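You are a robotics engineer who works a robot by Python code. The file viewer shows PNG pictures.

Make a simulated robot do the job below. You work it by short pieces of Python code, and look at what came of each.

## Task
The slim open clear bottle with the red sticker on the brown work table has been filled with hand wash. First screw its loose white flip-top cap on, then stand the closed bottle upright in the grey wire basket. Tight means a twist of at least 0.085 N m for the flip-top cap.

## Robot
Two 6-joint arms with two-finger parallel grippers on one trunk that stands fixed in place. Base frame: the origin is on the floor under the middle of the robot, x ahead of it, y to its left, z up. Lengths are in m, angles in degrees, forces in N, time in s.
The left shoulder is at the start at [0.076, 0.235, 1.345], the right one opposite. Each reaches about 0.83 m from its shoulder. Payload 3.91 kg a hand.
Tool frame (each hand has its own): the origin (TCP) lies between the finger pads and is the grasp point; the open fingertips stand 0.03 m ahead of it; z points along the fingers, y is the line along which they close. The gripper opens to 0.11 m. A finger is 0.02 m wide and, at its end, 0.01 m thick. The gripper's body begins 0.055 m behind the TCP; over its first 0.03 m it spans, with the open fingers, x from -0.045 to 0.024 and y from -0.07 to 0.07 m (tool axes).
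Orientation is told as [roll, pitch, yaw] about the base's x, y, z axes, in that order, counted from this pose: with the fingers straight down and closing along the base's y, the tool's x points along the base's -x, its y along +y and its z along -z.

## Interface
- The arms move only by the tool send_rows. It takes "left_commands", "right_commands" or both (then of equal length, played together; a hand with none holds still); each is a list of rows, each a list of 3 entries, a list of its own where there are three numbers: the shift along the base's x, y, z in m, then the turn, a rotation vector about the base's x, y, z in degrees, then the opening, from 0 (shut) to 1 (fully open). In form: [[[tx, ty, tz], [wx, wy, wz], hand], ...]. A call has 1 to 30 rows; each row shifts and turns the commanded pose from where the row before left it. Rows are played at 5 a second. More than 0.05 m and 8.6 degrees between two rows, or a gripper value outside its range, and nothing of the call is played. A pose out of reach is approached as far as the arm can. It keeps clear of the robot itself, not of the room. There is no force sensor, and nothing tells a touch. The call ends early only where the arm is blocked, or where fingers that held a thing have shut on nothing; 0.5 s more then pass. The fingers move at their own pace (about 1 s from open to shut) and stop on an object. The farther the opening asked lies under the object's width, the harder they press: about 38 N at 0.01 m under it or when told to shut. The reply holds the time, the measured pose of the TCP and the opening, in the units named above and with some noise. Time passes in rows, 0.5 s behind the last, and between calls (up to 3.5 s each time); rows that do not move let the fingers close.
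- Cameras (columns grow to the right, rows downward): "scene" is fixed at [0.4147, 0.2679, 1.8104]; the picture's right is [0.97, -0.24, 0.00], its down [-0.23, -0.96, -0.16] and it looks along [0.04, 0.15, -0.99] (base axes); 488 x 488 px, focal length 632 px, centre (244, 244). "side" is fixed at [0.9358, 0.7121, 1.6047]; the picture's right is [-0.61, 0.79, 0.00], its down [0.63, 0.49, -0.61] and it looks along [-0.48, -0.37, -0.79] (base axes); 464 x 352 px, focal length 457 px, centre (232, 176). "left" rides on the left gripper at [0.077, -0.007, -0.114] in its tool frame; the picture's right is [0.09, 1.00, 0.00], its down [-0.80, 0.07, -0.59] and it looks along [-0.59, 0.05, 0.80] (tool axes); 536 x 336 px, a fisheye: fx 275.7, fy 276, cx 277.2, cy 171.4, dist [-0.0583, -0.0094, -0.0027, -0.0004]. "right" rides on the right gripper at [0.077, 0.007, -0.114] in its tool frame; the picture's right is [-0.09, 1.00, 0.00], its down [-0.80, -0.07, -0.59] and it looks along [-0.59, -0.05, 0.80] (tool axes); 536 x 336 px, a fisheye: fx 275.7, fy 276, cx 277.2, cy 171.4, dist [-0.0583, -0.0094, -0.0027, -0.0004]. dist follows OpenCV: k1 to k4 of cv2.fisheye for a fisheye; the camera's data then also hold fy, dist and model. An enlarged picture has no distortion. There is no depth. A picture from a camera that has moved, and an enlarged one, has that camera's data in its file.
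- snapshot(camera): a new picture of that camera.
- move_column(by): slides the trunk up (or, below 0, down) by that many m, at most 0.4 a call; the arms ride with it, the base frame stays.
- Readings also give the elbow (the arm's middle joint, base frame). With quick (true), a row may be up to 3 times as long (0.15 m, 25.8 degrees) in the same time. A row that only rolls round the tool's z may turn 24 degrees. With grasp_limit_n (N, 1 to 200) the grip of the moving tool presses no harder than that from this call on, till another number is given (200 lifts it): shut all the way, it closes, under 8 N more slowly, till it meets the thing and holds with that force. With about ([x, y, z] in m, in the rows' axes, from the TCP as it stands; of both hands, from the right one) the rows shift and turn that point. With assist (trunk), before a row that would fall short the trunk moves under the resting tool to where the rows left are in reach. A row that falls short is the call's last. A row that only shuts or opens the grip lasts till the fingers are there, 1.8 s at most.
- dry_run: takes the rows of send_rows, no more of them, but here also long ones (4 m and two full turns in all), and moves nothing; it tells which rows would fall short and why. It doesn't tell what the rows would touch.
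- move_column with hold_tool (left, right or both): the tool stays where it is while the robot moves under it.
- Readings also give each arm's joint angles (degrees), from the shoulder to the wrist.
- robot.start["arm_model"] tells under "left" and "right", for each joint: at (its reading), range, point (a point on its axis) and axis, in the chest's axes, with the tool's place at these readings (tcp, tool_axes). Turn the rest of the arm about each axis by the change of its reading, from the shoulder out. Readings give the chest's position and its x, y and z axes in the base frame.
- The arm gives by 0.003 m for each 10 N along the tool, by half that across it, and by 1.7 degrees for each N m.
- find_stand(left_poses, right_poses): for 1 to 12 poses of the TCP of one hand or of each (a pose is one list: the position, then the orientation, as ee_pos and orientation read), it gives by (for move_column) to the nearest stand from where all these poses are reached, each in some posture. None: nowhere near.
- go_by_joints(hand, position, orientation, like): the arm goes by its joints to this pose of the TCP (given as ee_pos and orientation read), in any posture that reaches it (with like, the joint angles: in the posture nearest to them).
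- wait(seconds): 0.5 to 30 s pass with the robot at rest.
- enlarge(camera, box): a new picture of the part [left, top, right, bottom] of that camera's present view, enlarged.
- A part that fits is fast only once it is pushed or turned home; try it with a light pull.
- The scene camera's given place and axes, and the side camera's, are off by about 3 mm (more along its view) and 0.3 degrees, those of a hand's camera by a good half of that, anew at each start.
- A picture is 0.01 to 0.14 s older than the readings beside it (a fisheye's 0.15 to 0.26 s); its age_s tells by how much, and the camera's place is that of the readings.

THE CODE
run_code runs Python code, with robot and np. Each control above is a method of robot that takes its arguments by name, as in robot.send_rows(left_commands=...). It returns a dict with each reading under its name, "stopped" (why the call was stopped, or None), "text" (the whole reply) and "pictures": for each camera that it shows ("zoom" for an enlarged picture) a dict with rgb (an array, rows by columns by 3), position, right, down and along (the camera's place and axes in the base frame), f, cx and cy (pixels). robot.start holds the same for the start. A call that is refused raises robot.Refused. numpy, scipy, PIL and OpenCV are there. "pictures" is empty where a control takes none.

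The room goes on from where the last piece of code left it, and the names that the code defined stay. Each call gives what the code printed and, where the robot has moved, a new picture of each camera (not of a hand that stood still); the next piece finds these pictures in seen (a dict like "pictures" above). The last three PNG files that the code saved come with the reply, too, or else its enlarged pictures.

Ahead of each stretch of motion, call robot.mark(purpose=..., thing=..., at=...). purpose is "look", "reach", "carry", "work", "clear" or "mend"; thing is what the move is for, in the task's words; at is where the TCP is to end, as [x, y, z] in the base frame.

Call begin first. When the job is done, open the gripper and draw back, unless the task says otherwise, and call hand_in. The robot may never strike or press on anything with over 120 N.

Request:
begin()

```text
The code runs in /workdir/runs/start0.
t: 0.0
left_ee_pos: [0.3283, 0.4627, 1.0585]
left_orientation: [-0.1, 0.1, 0.1]
left_width: 0.1099
left_joint angles: [-13.8, 81.1, 0.0, 122.4, 75.6, -83.2, 28.8]
left_elbow: [0.0623, 0.5801, 1.2893]
right_ee_pos: [0.5982, 0.0416, 1.0861]
right_orientation: [0.1, 0.1, 0.1]
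right_width: 0.1102
right_joint angles: [57.6, -19.3, 0.0, 60.7, -5.1, -115.5, 25.7]
right_elbow: [0.3488, -0.0816, 1.1732]
trunk travel left (down, up): [-0.84, 0.1]
chest position: [0.005, 0.003, 1.3451]
chest axes: [[1.0, 0.0, -0.0035], [0.0, 1.0, -0.0028], [0.0035, 0.0028, 1.0]]
at 0 s; pictures: scene, right, left, side
```

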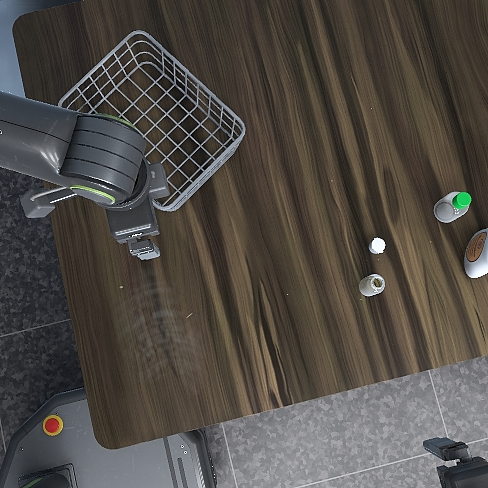

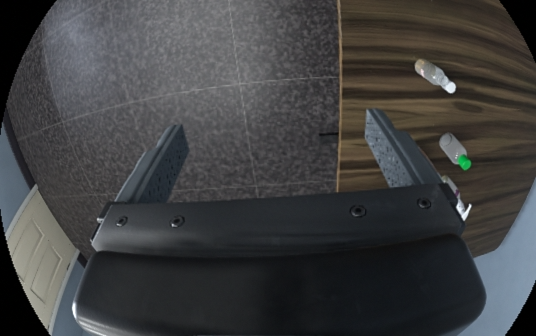

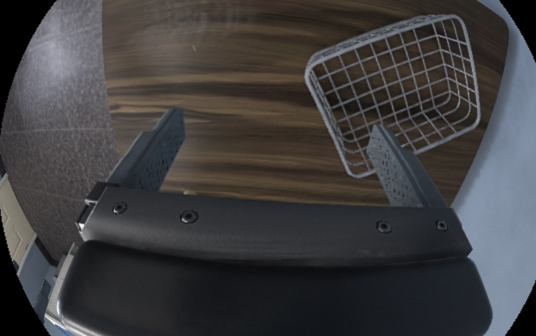

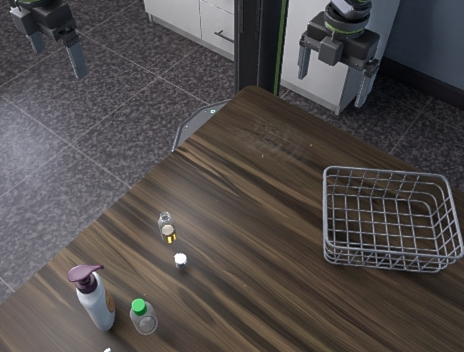

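```python
s=robot.start
print(s.keys())
for k,v in s.items():
    if k not in('pictures',): print(k,v)
for c,p in s['pictures'].items():
    print(c,{k:v for k,v in p.items() if k!='rgb'})
a=robot.enlarge(camera='scene',box=[335,225,415,305])
b=robot.enlarge(camera='side',box=[140,205,210,275])
c=robot.enlarge(camera='right',box=[400,45,470,105])
for r in (a,b,c):
    print(r['text']); print({k:(v if k!='rgb' else v.shape) for k,v in r['pictures']['zoom'].items()})
```

```text
dict_keys(['stopped', 'text', 't', 'left_ee_pos', 'left_orientation', 'left_width', 'left_joint angles', 'left_elbow', 'right_ee_pos', 'right_orientation', 'right_width', 'right_joint angles', 'right_elbow', 'trunk travel left (down, up)', 'chest position', 'chest axes', 'pictures', 'arm_model'])
stopped None
text t: 0.0
left_ee_pos: [0.3283, 0.4627, 1.0585]
left_orientation: [-0.1, 0.1, 0.1]
left_width: 0.1099
left_joint angles: [-13.8, 81.1, 0.0, 122.4, 75.6, -83.2, 28.8]
left_elbow: [0.0623, 0.5801, 1.2893]
right_ee_pos: [0.5982, 0.0416, 1.0861]
right_orientation: [0.1, 0.1, 0.1]
right_width: 0.1102
right_joint angles: [57.6, -19.3, 0.0, 60.7, -5.1, -115.5, 25.7]
right_elbow: [0.3488, -0.0816, 1.1732]
trunk travel left (down, up): [-0.84, 0.1]
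chest position: [0.005, 0.003, 1.3451]
chest axes: [[1.0, 0.0, -0.0035], [0.0, 1.0, -0.0028], [0.0035, 0.0028, 1.0]]
t 0.0
left_ee_pos [0.3283, 0.4627, 1.0585]
left_orientation [-0.1, 0.1, 0.1]
left_width 0.1099
left_joint angles [-13.8, 81.1, 0.0, 122.4, 75.6, -83.2, 28.8]
left_elbow [0.0623, 0.5801, 1.2893]
right_ee_pos [0.5982, 0.0416, 1.0861]
right_orientation [0.1, 0.1, 0.1]
right_width 0.1102
right_joint angles [57.6, -19.3, 0.0, 60.7, -5.1, -115.5, 25.7]
right_elbow [0.3488, -0.0816, 1.1732]
trunk travel left (down, up) [-0.84, 0.1]
chest position [0.005, 0.003, 1.3451]
chest axes [[1.0, 0.0, -0.0035], [0.0, 1.0, -0.0028], [0.0035, 0.0028, 1.0]]
arm_model {'left': {'at': [-13.77, 81.07, 0.0, 122.38, 75.56, -83.19, 28.77], 'range': [[-66.0, 170.0], [-23.0, 147.0], [0.0, 0.0], [2.0, 144.0], [-164.0, 164.0], [-115.0, 115.0], [-172.0, 172.0]], 'point': [[0.0753, 0.1613, 0.0009], [0.0711, 0.2312, 0.0016], [0.0613, 0.3346, -0.0133], [0.0579, 0.5773, -0.0526], [0.1475, 0.5502, -0.0682], [0.3193, 0.4561, -0.091], [0.3196, 0.4563, -0.146]], 'axis': [[0.0009, -0.9682, -0.2501], [0.9721, 0.0595, -0.227], [0.0, 0.0, 0.0], [-0.2152, -0.1591, -0.9635], [-0.871, 0.4775, 0.1157], [-0.4814, -0.8765, -0.0066], [-0.0057, -0.0044, 1.0]], 'slides': [False, False, False, False, False, False, False], 'tcp': [0.3204, 0.4569, -0.281], 'tool_axes': [[-1.0, 0.0002, -0.0057], [0.0002, 1.0, 0.0044], [0.0057, 0.0044, -1.0]]}, 'right': {'at': [57.57, -19.28, 0.0, 60.67, -5.14, -115.55, 25.74], 'range': [[-66.0, 170.0], [-23.0, 147.0], [0.0, 0.0], [2.0, 144.0], [-164.0, 164.0], [-115.0, 115.0], [-172.0, 172.0]], 'point': [[0.0753, -0.1687, 0.0], [0.0899, -0.2368, 0.0076], [0.1639, -0.1919, -0.0518], [0.3473, -0.083, -0.174], [0.4295, -0.0415, -0.1513], [0.5893, 0.0353, -0.065], [0.5897, 0.0356,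 -0.12]], 'axis': [[-0.0009, -0.9696, 0.2447], [-0.5333, -0.2066, -0.8203], [0.0, 0.0, 0.0], [0.4675, -0.8802, -0.0823], [0.8103, 0.3894, 0.4379], [0.4339, -0.901, -0.0017], [0.0059, 0.0047, -1.0]], 'slides': [False, False, False, False, False, False, False], 'tcp': [0.5904, 0.0362, -0.255], 'tool_axes': [[-1.0, 0.0004, -0.0059], [0.0004, 1.0, 0.0047], [0.0059, 0.0047, -1.0]]}}
scene {'position': array([0.4147, 0.2679, 1.8104]), 'right': array([ 0.9714, -0.2374,  0.    ]), 'down': array([-0.2344, -0.9592, -0.1579]), 'along': array([ 0.0375,  0.1534, -0.9874]), 'f': 632.1, 'cx': 244.0, 'cy': 244.0, 'age_s': 0.126}
right {'position': array([0.5209, 0.0488, 1.1993]), 'right': array([ 0.0877,  0.9962, -0.0021]), 'down': array([ 0.802 , -0.0694,  0.5933]), 'along': array([ 0.5909, -0.0538, -0.805 ]), 'f': 275.7, 'cx': 277.2, 'cy': 171.4, 'fy': 276.0, 'dist': array([-0.0583, -0.0094, -0.0027, -0.0004]), 'model': 'fisheye', 'age_s': 0.171}
left {'position': array([0.2517, 0.4563, 1.1729]), 'right': array([-0.0877,  0.9961, -0.    ]), 'down': array([0.802 , 0.0707, 0.5932]), 'along': array([ 0.5909,  0.0519, -0.8051]), 'f': 275.7, 'cx': 277.2, 'cy': 171.4, 'fy': 276.0, 'dist': array([-0.0583, -0.0094, -0.0027, -0.0004]), 'model': 'fisheye', 'age_s': 0.223}
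side {'position': array([0.9358, 0.7121, 1.6047]), 'right': array([-0.6133,  0.7899,  0.    ]), 'down': array([ 0.6276,  0.4873, -0.6072]), 'along': array([-0.4796, -0.3724, -0.7945]), 'f': 456.6, 'cx': 232.0, 'cy': 176.0, 'age_s': 0.135}
6.10 times; it has an f, cx and cy of its own
{'position': array([0.4147, 0.2679, 1.8104]), 'right': array([ 0.9714, -0.2374,  0.    ]), 'down': array([-0.2344, -0.9592, -0.1579]), 'along': array([ 0.0375,  0.1534, -0.9874]), 'f': 3855.5, 'cx': -555.1, 'cy': 115.9, 'age_s': 0.126, 'rgb': (488, 488, 3)}
5.03 times; it has an f, cx and cy of its own
{'position': array([0.9358, 0.7121, 1.6047]), 'right': array([-0.6133,  0.7899,  0.    ]), 'down': array([ 0.6276,  0.4873, -0.6072]), 'along': array([-0.4796, -0.3724, -0.7945]), 'f': 2296.2, 'cx': 518.6, 'cy': -145.8, 'age_s': 0.135, 'rgb': (352, 464, 3)}
3.75 times; it has an f, cx and cy of its own
{'position': array([0.5209, 0.0488, 1.1993]), 'right': array([ 0.0877,  0.9962, -0.0021]), 'down': array([ 0.802 , -0.0694,  0.5933]), 'along': array([ 0.5909, -0.0538, -0.805 ]), 'f': 1032.5, 'cx': -513.8, 'cy': 750.4, 'age_s': 0.171, 'rgb': (536, 536, 3)}
at 0 s; pictures: 002_zoom.png, 003_zoom.png, 004_zoom.png
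```

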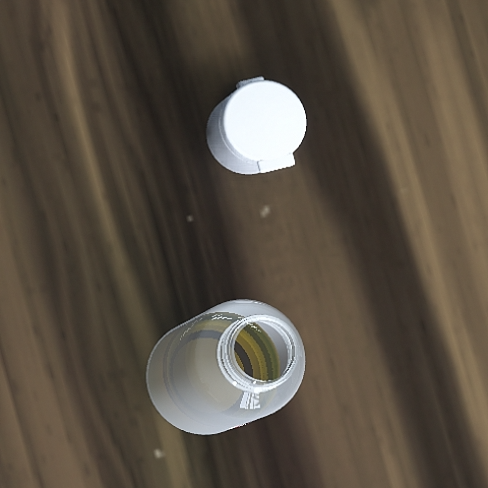

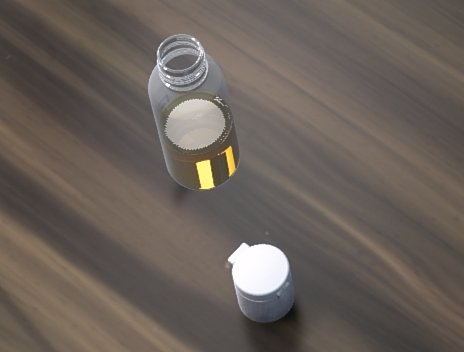

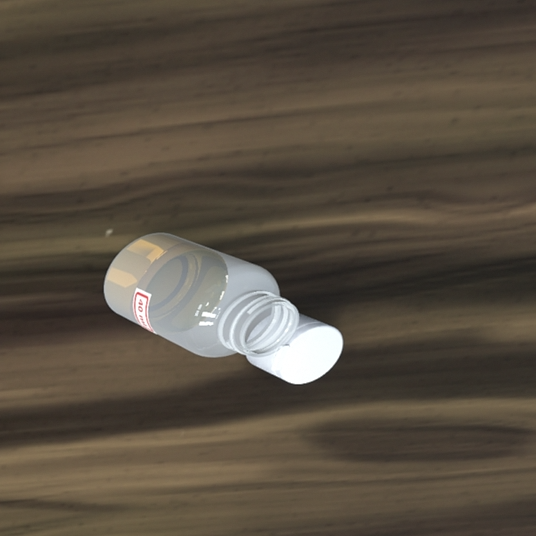

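```python
import cv2
from PIL import Image
from scipy.spatial.transform import Rotation as Rot
from scipy.optimize import least_squares
def ray(p,u,v):
    if p.get('model')=='fisheye':
        K=np.array([[p['f'],0,p['cx']],[0,p['fy'],p['cy']],[0,0,1]])
        q=cv2.fisheye.undistortPoints(np.array([[[u,v]]],float),K,np.array(p['dist'],float))[0,0]
    else: q=[(u-p['cx'])/p['f'],(v-p['cy'])/p['f']]
    d=np.array(p['right'])*q[0]+np.array(p['down'])*q[1]+np.array(p['along'])
    return np.array(p['position']),d/np.linalg.norm(d)
def proj(p,X):
    X=np.atleast_2d(X)-p['position']
    c=np.stack([X@p['right'],X@p['down'],X@p['along']],1)
    if p.get('model')=='fisheye':
        K=np.array([[p['f'],0,p['cx']],[0,p['fy'],p['cy']],[0,0,1]])
        return cv2.fisheye.distortPoints((c[:,:2]/c[:,2:])[None],K,np.array(p['dist'],float))[0]
    return np.stack([c[:,0]/c[:,2]*p['f']+p['cx'],c[:,1]/c[:,2]*p['f']+p['cy']],1)
def tri(obs):
    A=np.zeros((3,3));B=np.zeros(3);rs=[ray(*o) for o in obs]
    for o,d in rs:
        M=np.eye(3)-np.outer(d,d);A+=M;B+=M@o
    X=np.linalg.solve(A,B)
    return X.round(4),[round(float(np.linalg.norm(np.cross(X-o,d))),4) for o,d in rs]
def onz(p,u,v,z):
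    o,d=ray(p,u,v);return (o+d*(z-o[2])/d[2]).round(4)
Z1,Z2,Z3=[r['pictures']['zoom'] for r in (a,b,c)]
print('mouth',tri([(Z1,262,349),(Z2,180,52),(Z3,272,326)]))
print('captop',tri([(Z1,265,121),(Z2,262,269),(Z3,312,354)]))
P=s['pictures']
print('table corner',tri([(P['scene'],103,448),(P['side'],250,86)]))
for n,(Z) in zip('abc',(Z1,Z2,Z3)):
    Image.fromarray(Z['rgb']).resize((Z['rgb'].shape[1]*2,Z['rgb'].shape[0]*2),Image.BICUBIC).save(f'{n}.png')
```

```text
mouth (array([0.6353, 0.3078, 0.8358]), [0.0054, 0.0036, 0.0044])
captop (array([0.6666, 0.3706, 0.7742]), [0.0054, 0.004, 0.0045])
table corner (array([0.1564, 0.1659, 0.7647]), [0.0025, 0.0025])
at 0 s; pictures: a.png, b.png, c.png
```

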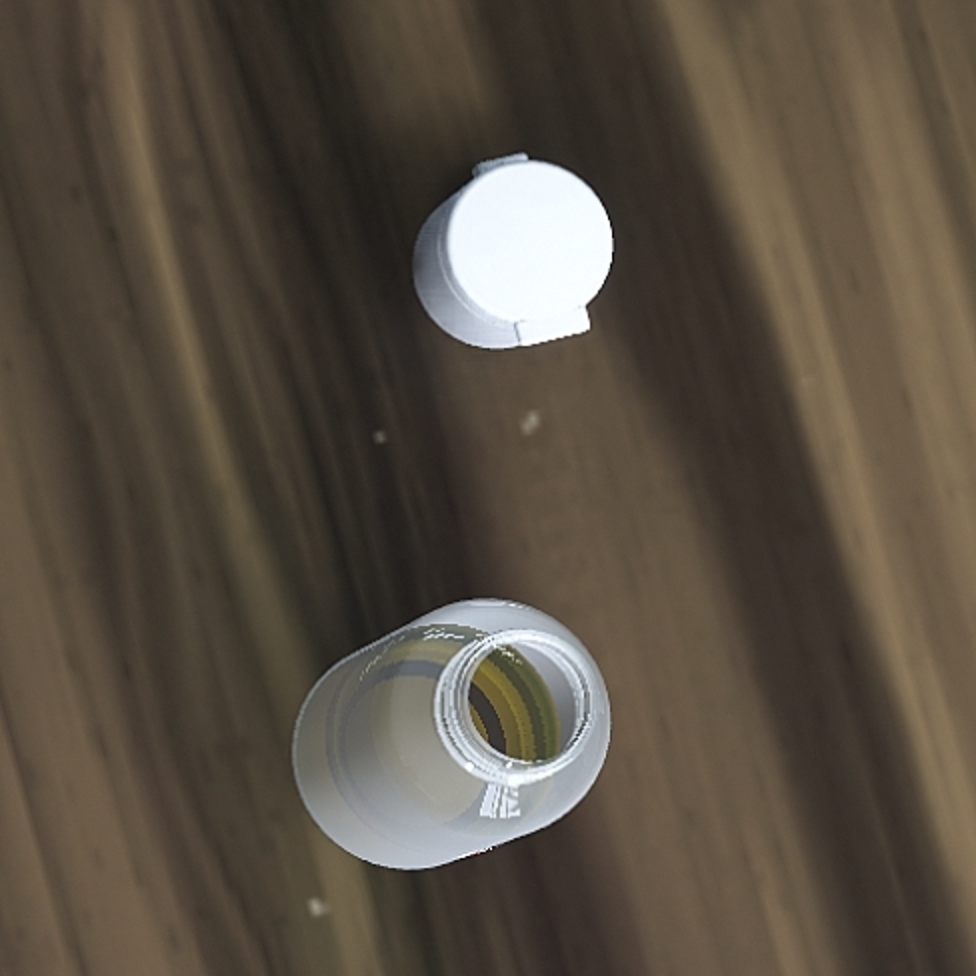

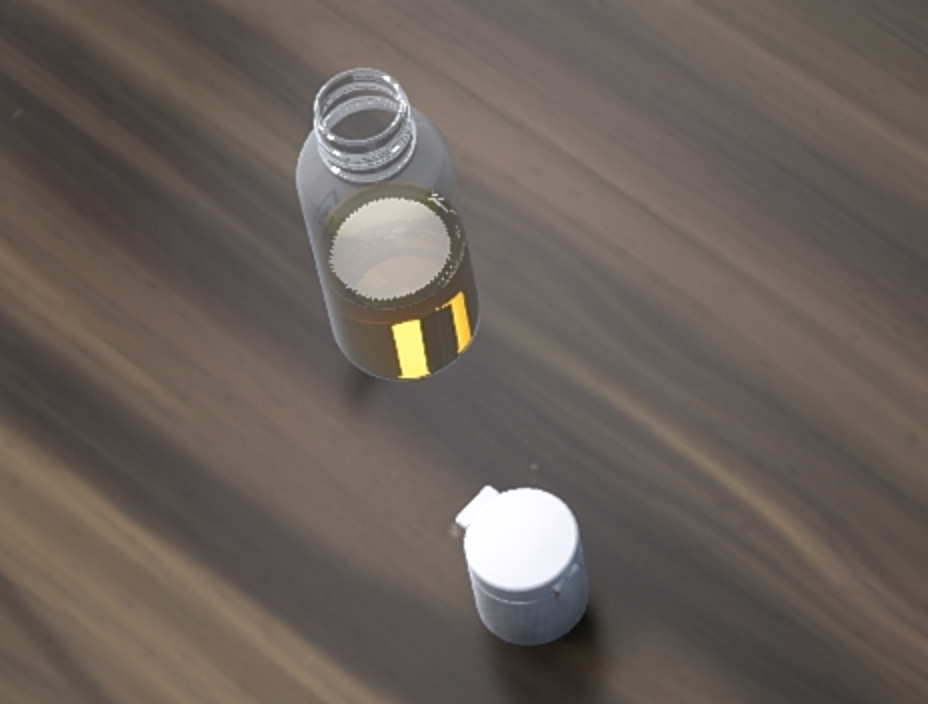

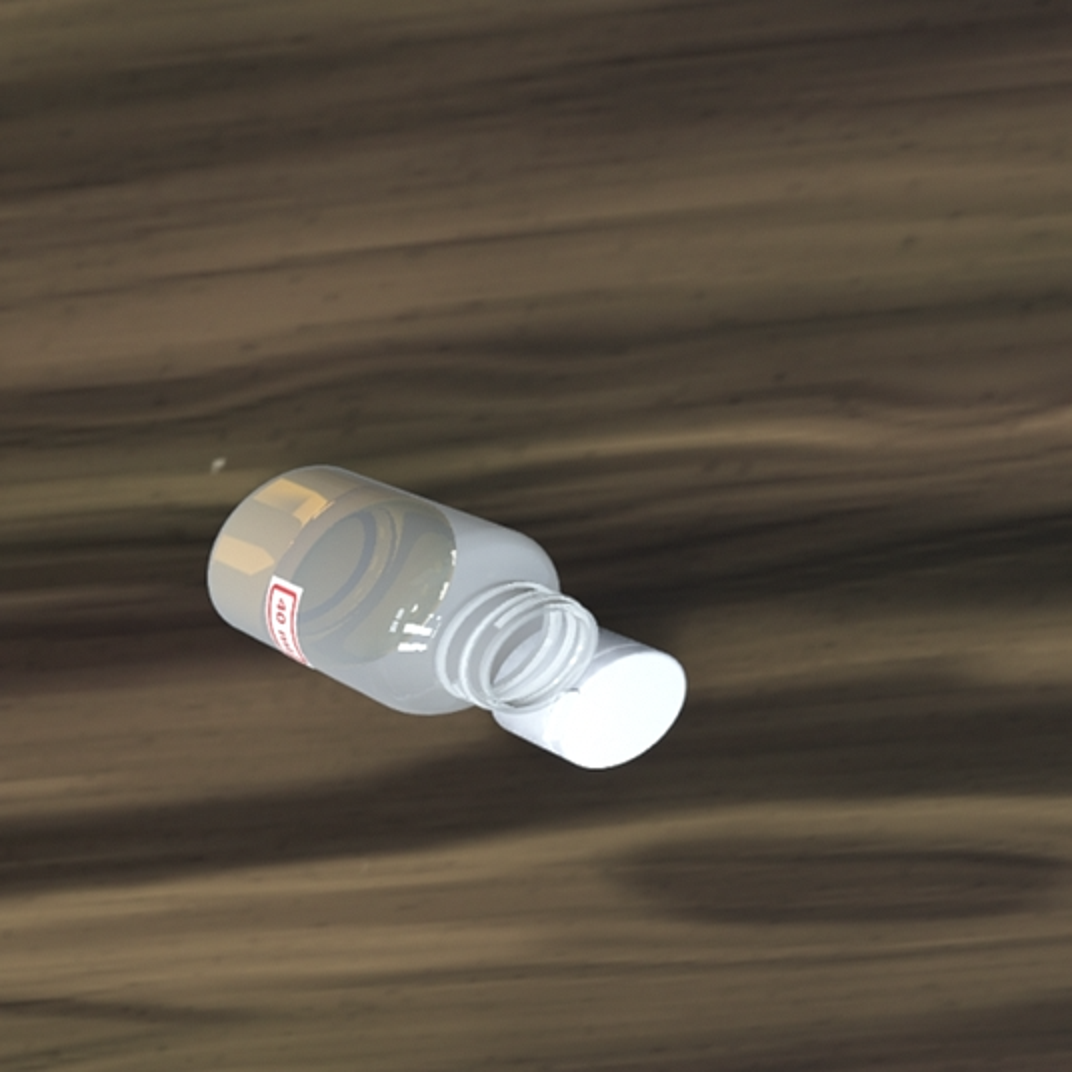

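```python
def zoom(cam,box,name=None,sc=2):
    r=robot.enlarge(camera=cam,box=box);Z=r['pictures']['zoom']
    if name: Image.fromarray(Z['rgb']).resize((Z['rgb'].shape[1]*sc,Z['rgb'].shape[0]*sc),Image.BICUBIC).save(name+'.png')
    return Z
G1=zoom('side',[270,0,410,115],'a')
G2=zoom('scene',[10,110,190,290],'b')
G3=zoom('side',[0,0,116,88],'c')
```

```text
at 0 s; pictures: a.png, b.png, c.png
```

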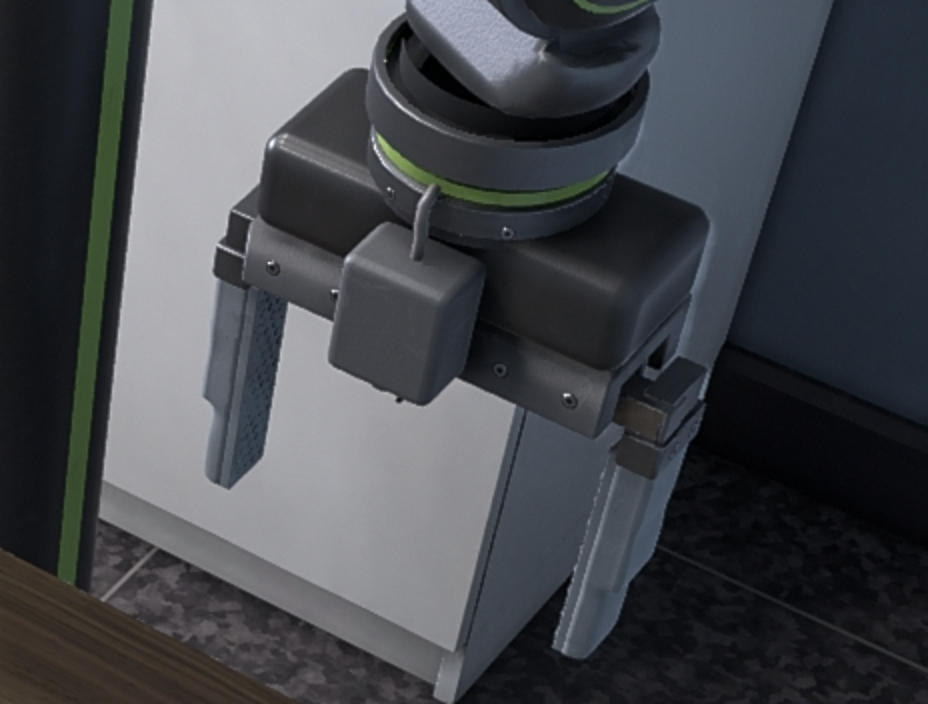

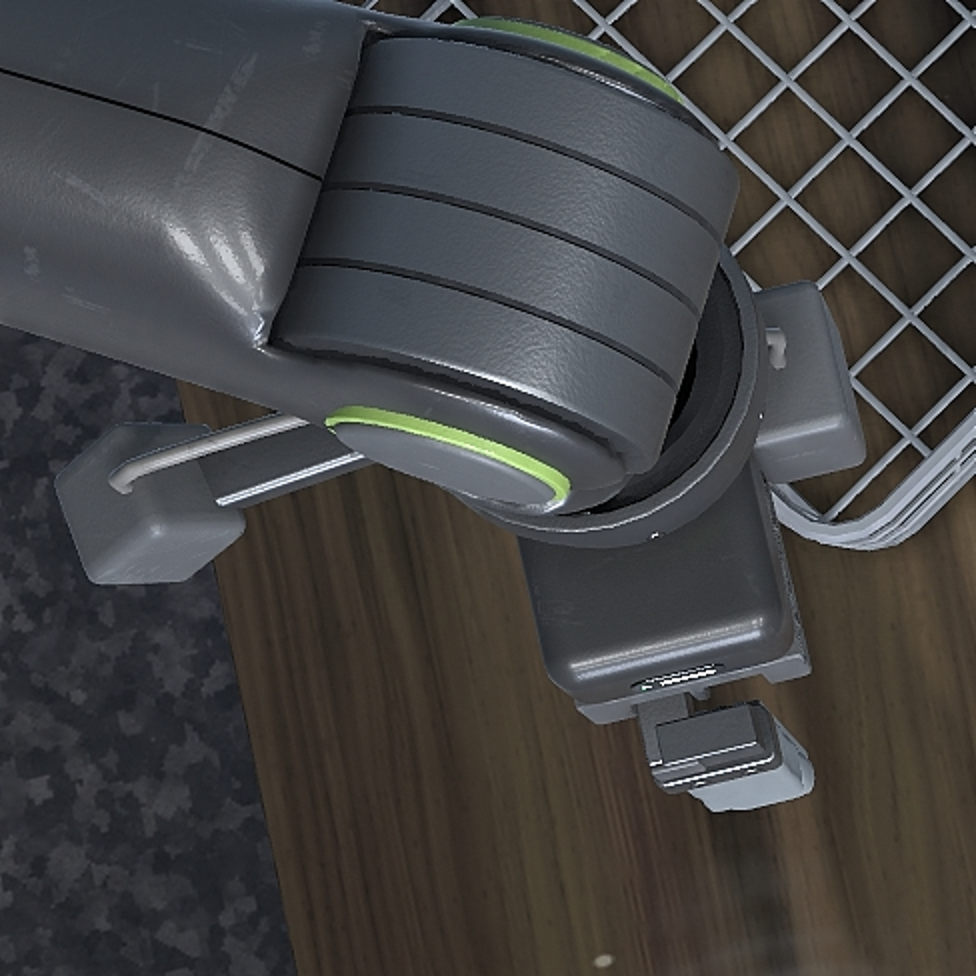

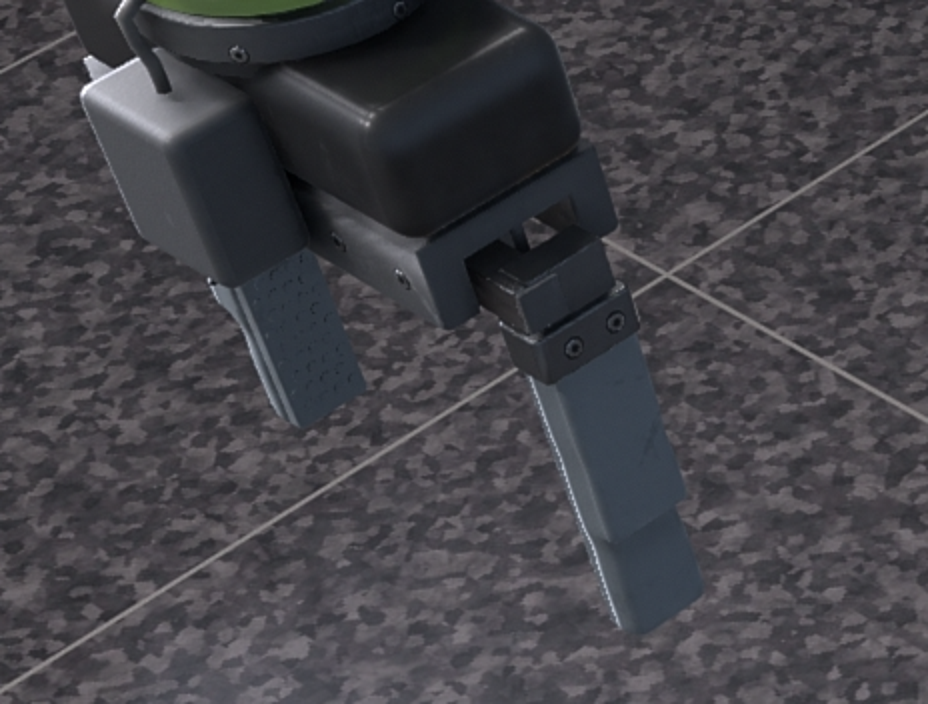

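```python
B1=zoom('side',[310,155,464,280],'a')
B2=zoom('scene',[50,20,250,220],'b')
G4=zoom('scene',[408,408,488,488],'c')
```

```text
at 0 s; pictures: a.png, b.png, c.png
```

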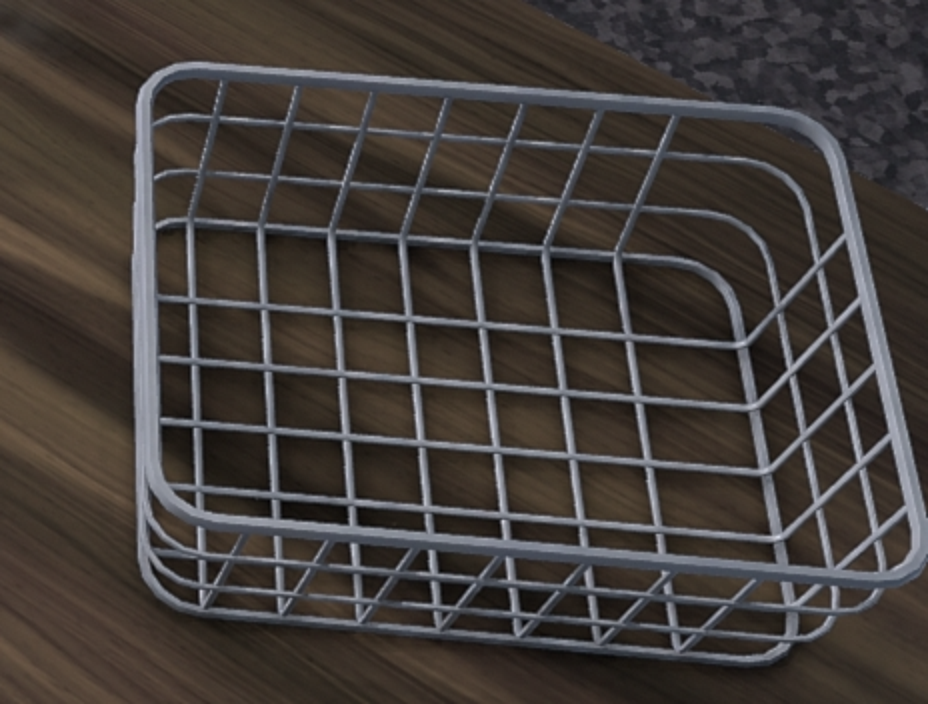

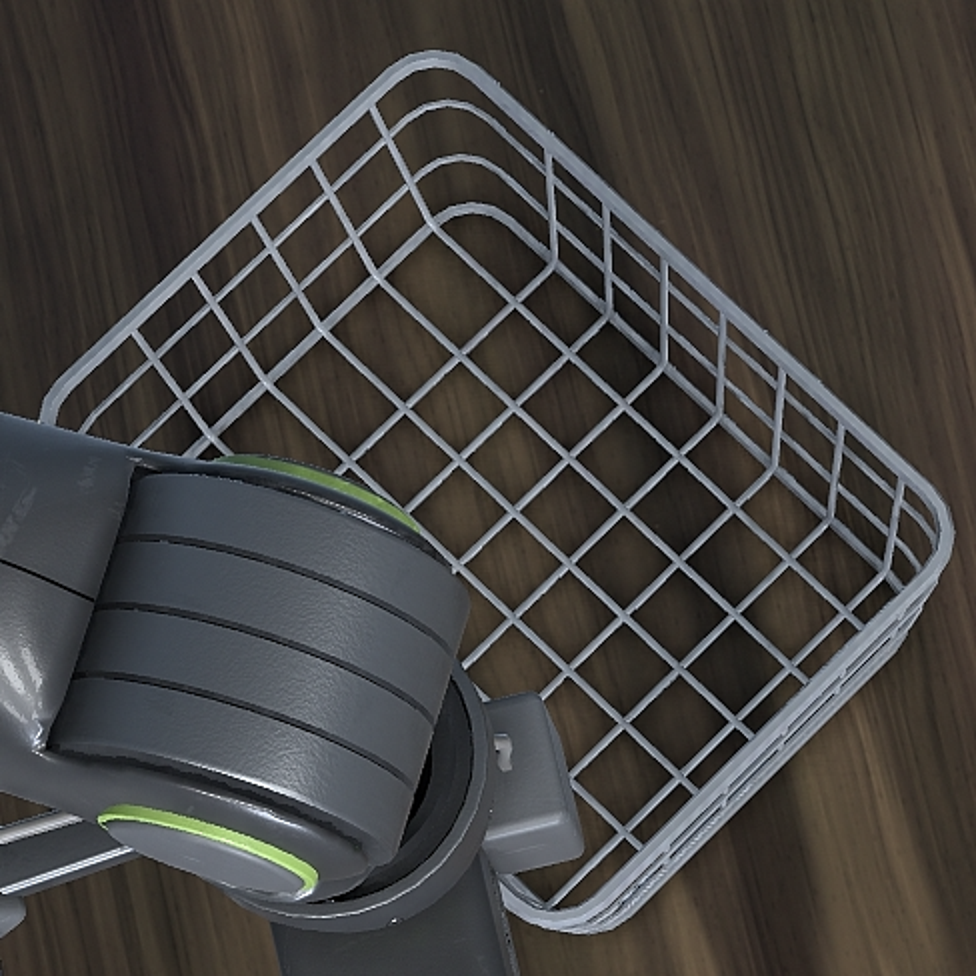

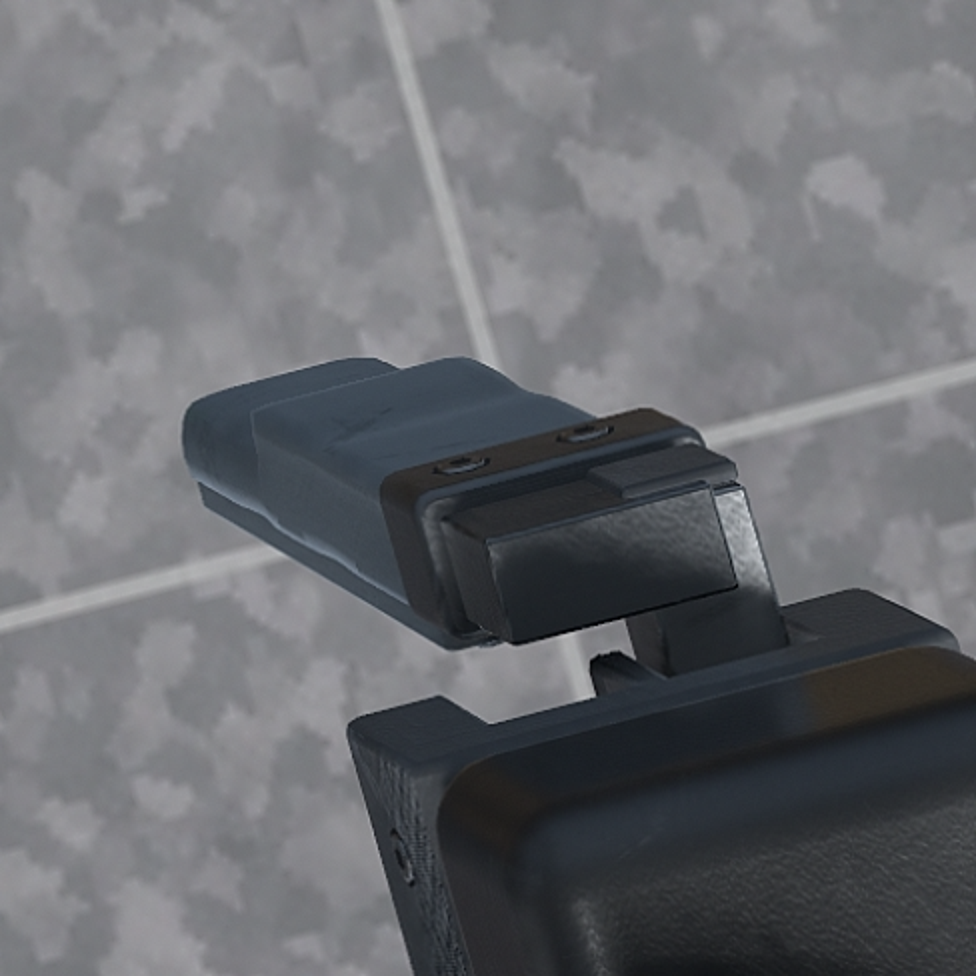

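```python
R0=np.diag([-1.,1,-1])
def Rof(o): return Rot.from_euler('xyz',o,degrees=True).as_matrix()@R0
def oof(R): return Rot.from_matrix(R@R0.T).as_euler('xyz',degrees=True)
def up(Z,sc=2): return cv2.resize(Z['rgb'],None,fx=sc,fy=sc,interpolation=cv2.INTER_CUBIC)
def poly(im,Z,X,col=(255,0,0),sc=2,closed=True):
    uv=proj(Z,np.array(X))*sc-0.5
    cv2.polylines(im,[np.round(uv*16).astype(np.int32)],closed,col,1,cv2.LINE_AA,4)
def fingers(im,Z,pos,ori,w,sc=2):
    R=Rof(ori)
    for sg in(1,-1):
        y=sg*w/2
        poly(im,Z,np.array([[.01,y,.03],[-.01,y,.03],[-.01,y+sg*.01,.03],[.01,y+sg*.01,.03]])@R.T+pos,sc=sc)
        poly(im,Z,np.array([[.01,y,.03],[-.01,y,.03],[-.01,y,-.03],[.01,y,-.03]])@R.T+pos,(0,255,0),sc=sc)
G5=zoom('side',[285,45,345,90]);G6=zoom('side',[335,70,395,115]);G7=zoom('side',[25,35,95,88])
ims=[]
for Z,h in((G5,'left'),(G6,'left'),(G7,'right')):
    im=np.clip(up(Z)*1.6,0,255).astype(np.uint8);fingers(im,Z,s[h+'_ee_pos'],s[h+'_orientation'],.11);ims.append(im)
Image.fromarray(np.hstack(ims[:2])).save('a.png');Image.fromarray(ims[2]).save('b.png')
G8=zoom('scene',[105,205,185,285])
ims=[]
for Z,h in((G8,'left'),(G4,'right')):
    im=up(Z);fingers(im,Z,s[h+'_ee_pos'],s[h+'_orientation'],.11);ims.append(im)
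Image.fromarray(np.hstack(ims)).save('c.png')
```

```text
at 0 s; pictures: a.png, b.png, c.png
```

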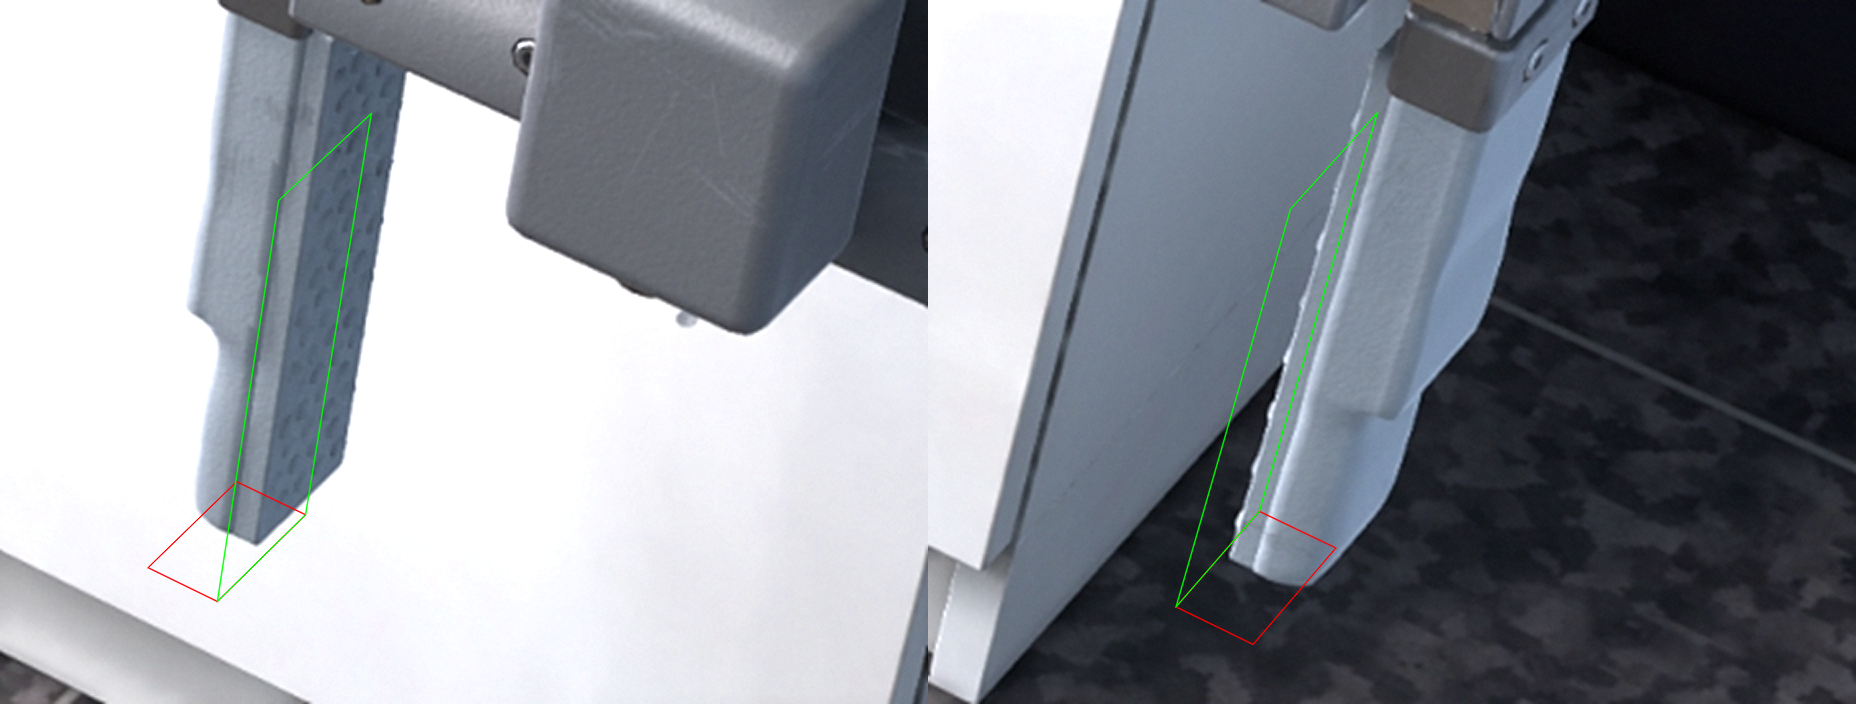

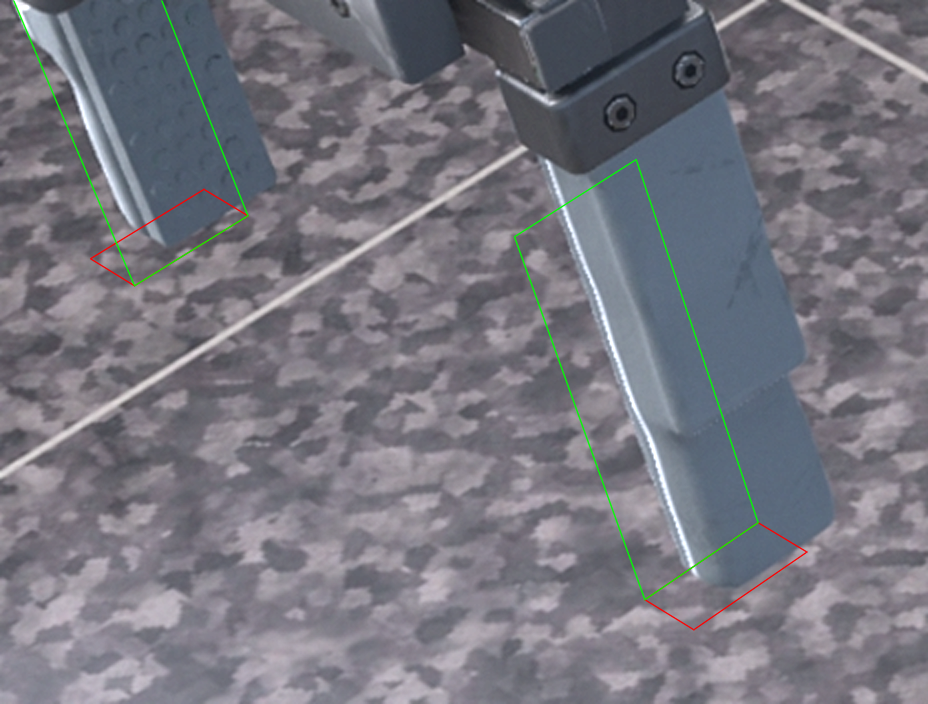

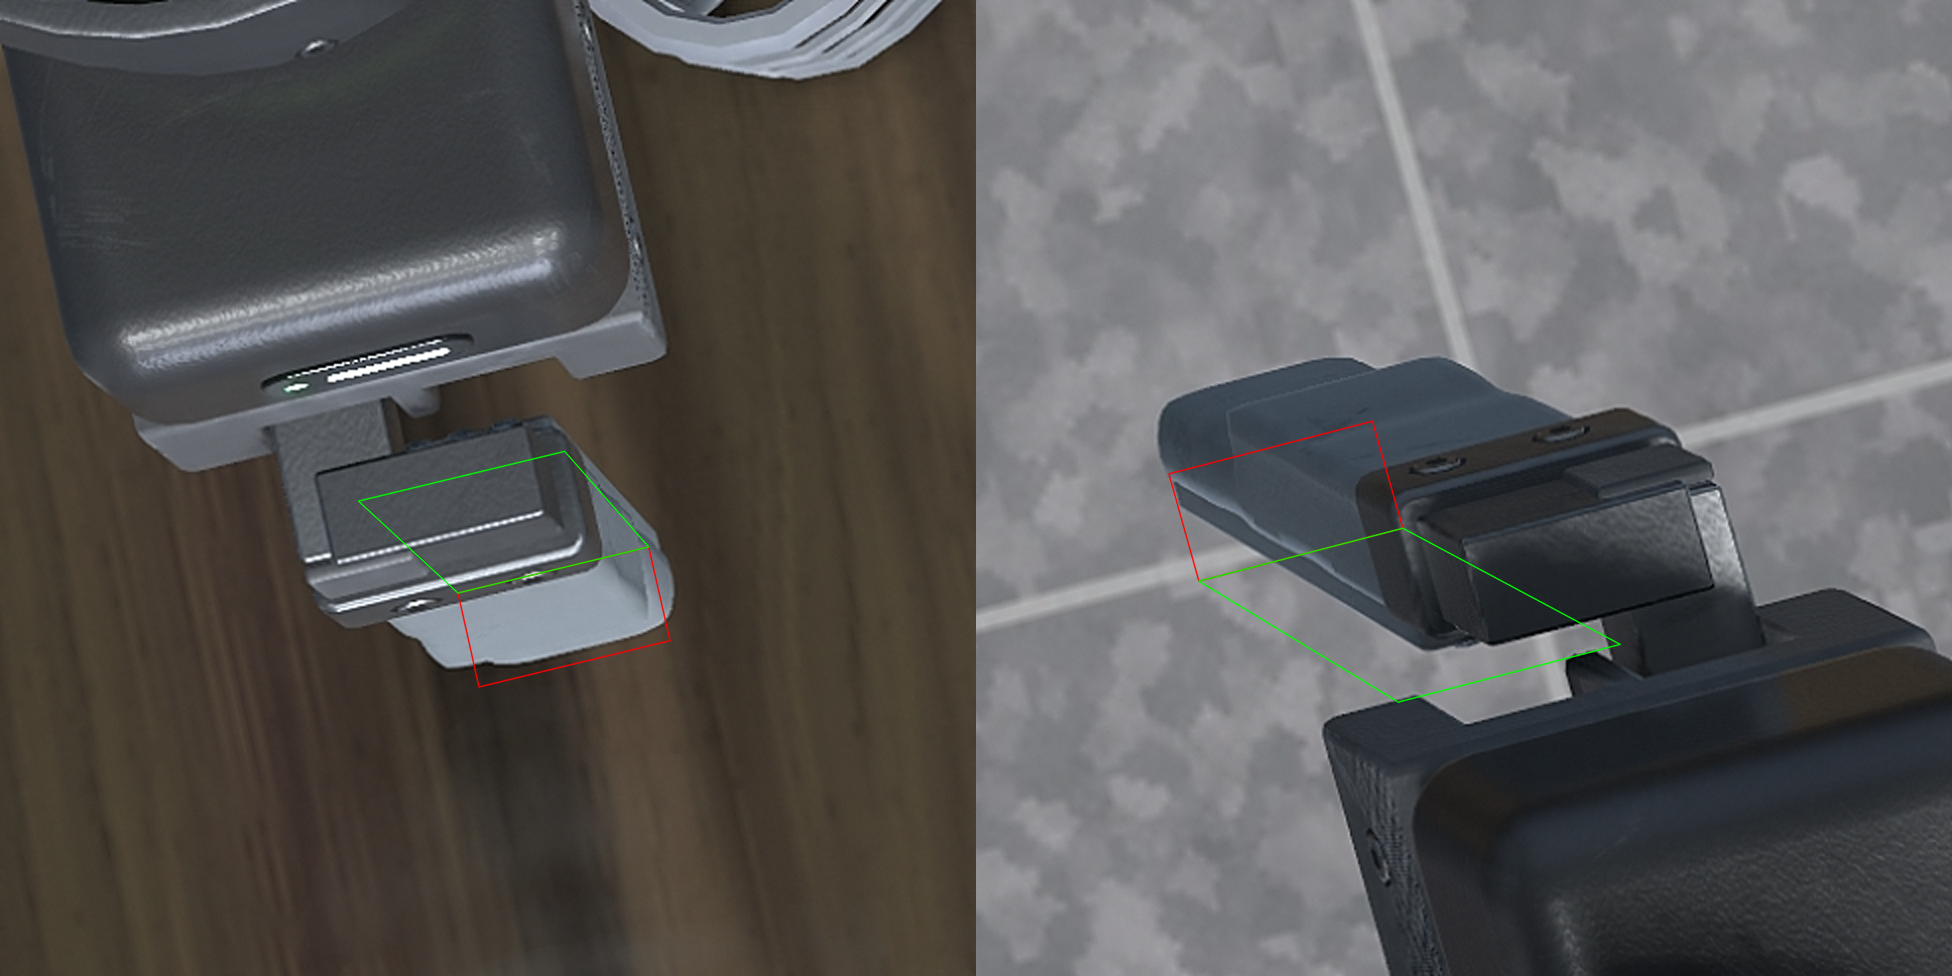

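```python
H1=zoom('right',[145,105,215,175]);H2=zoom('right',[340,90,410,160])
H3=zoom('left',[140,90,210,160]);H4=zoom('left',[345,105,415,175])
for nm,pair,h in(('a',(H1,H2),'right'),('b',(H3,H4),'left')):
    ims=[]
    for Z in pair:
        im=np.clip(up(Z)*1.4,0,255).astype(np.uint8);fingers(im,Z,s[h+'_ee_pos'],s[h+'_orientation'],.11);ims.append(im[:900,:900])
    Image.fromarray(np.hstack(ims)).save(nm+'.png')
H5=zoom('left',[310,20,470,170],'c')
```

```text
at 0 s; pictures: a.png, b.png, c.png
```

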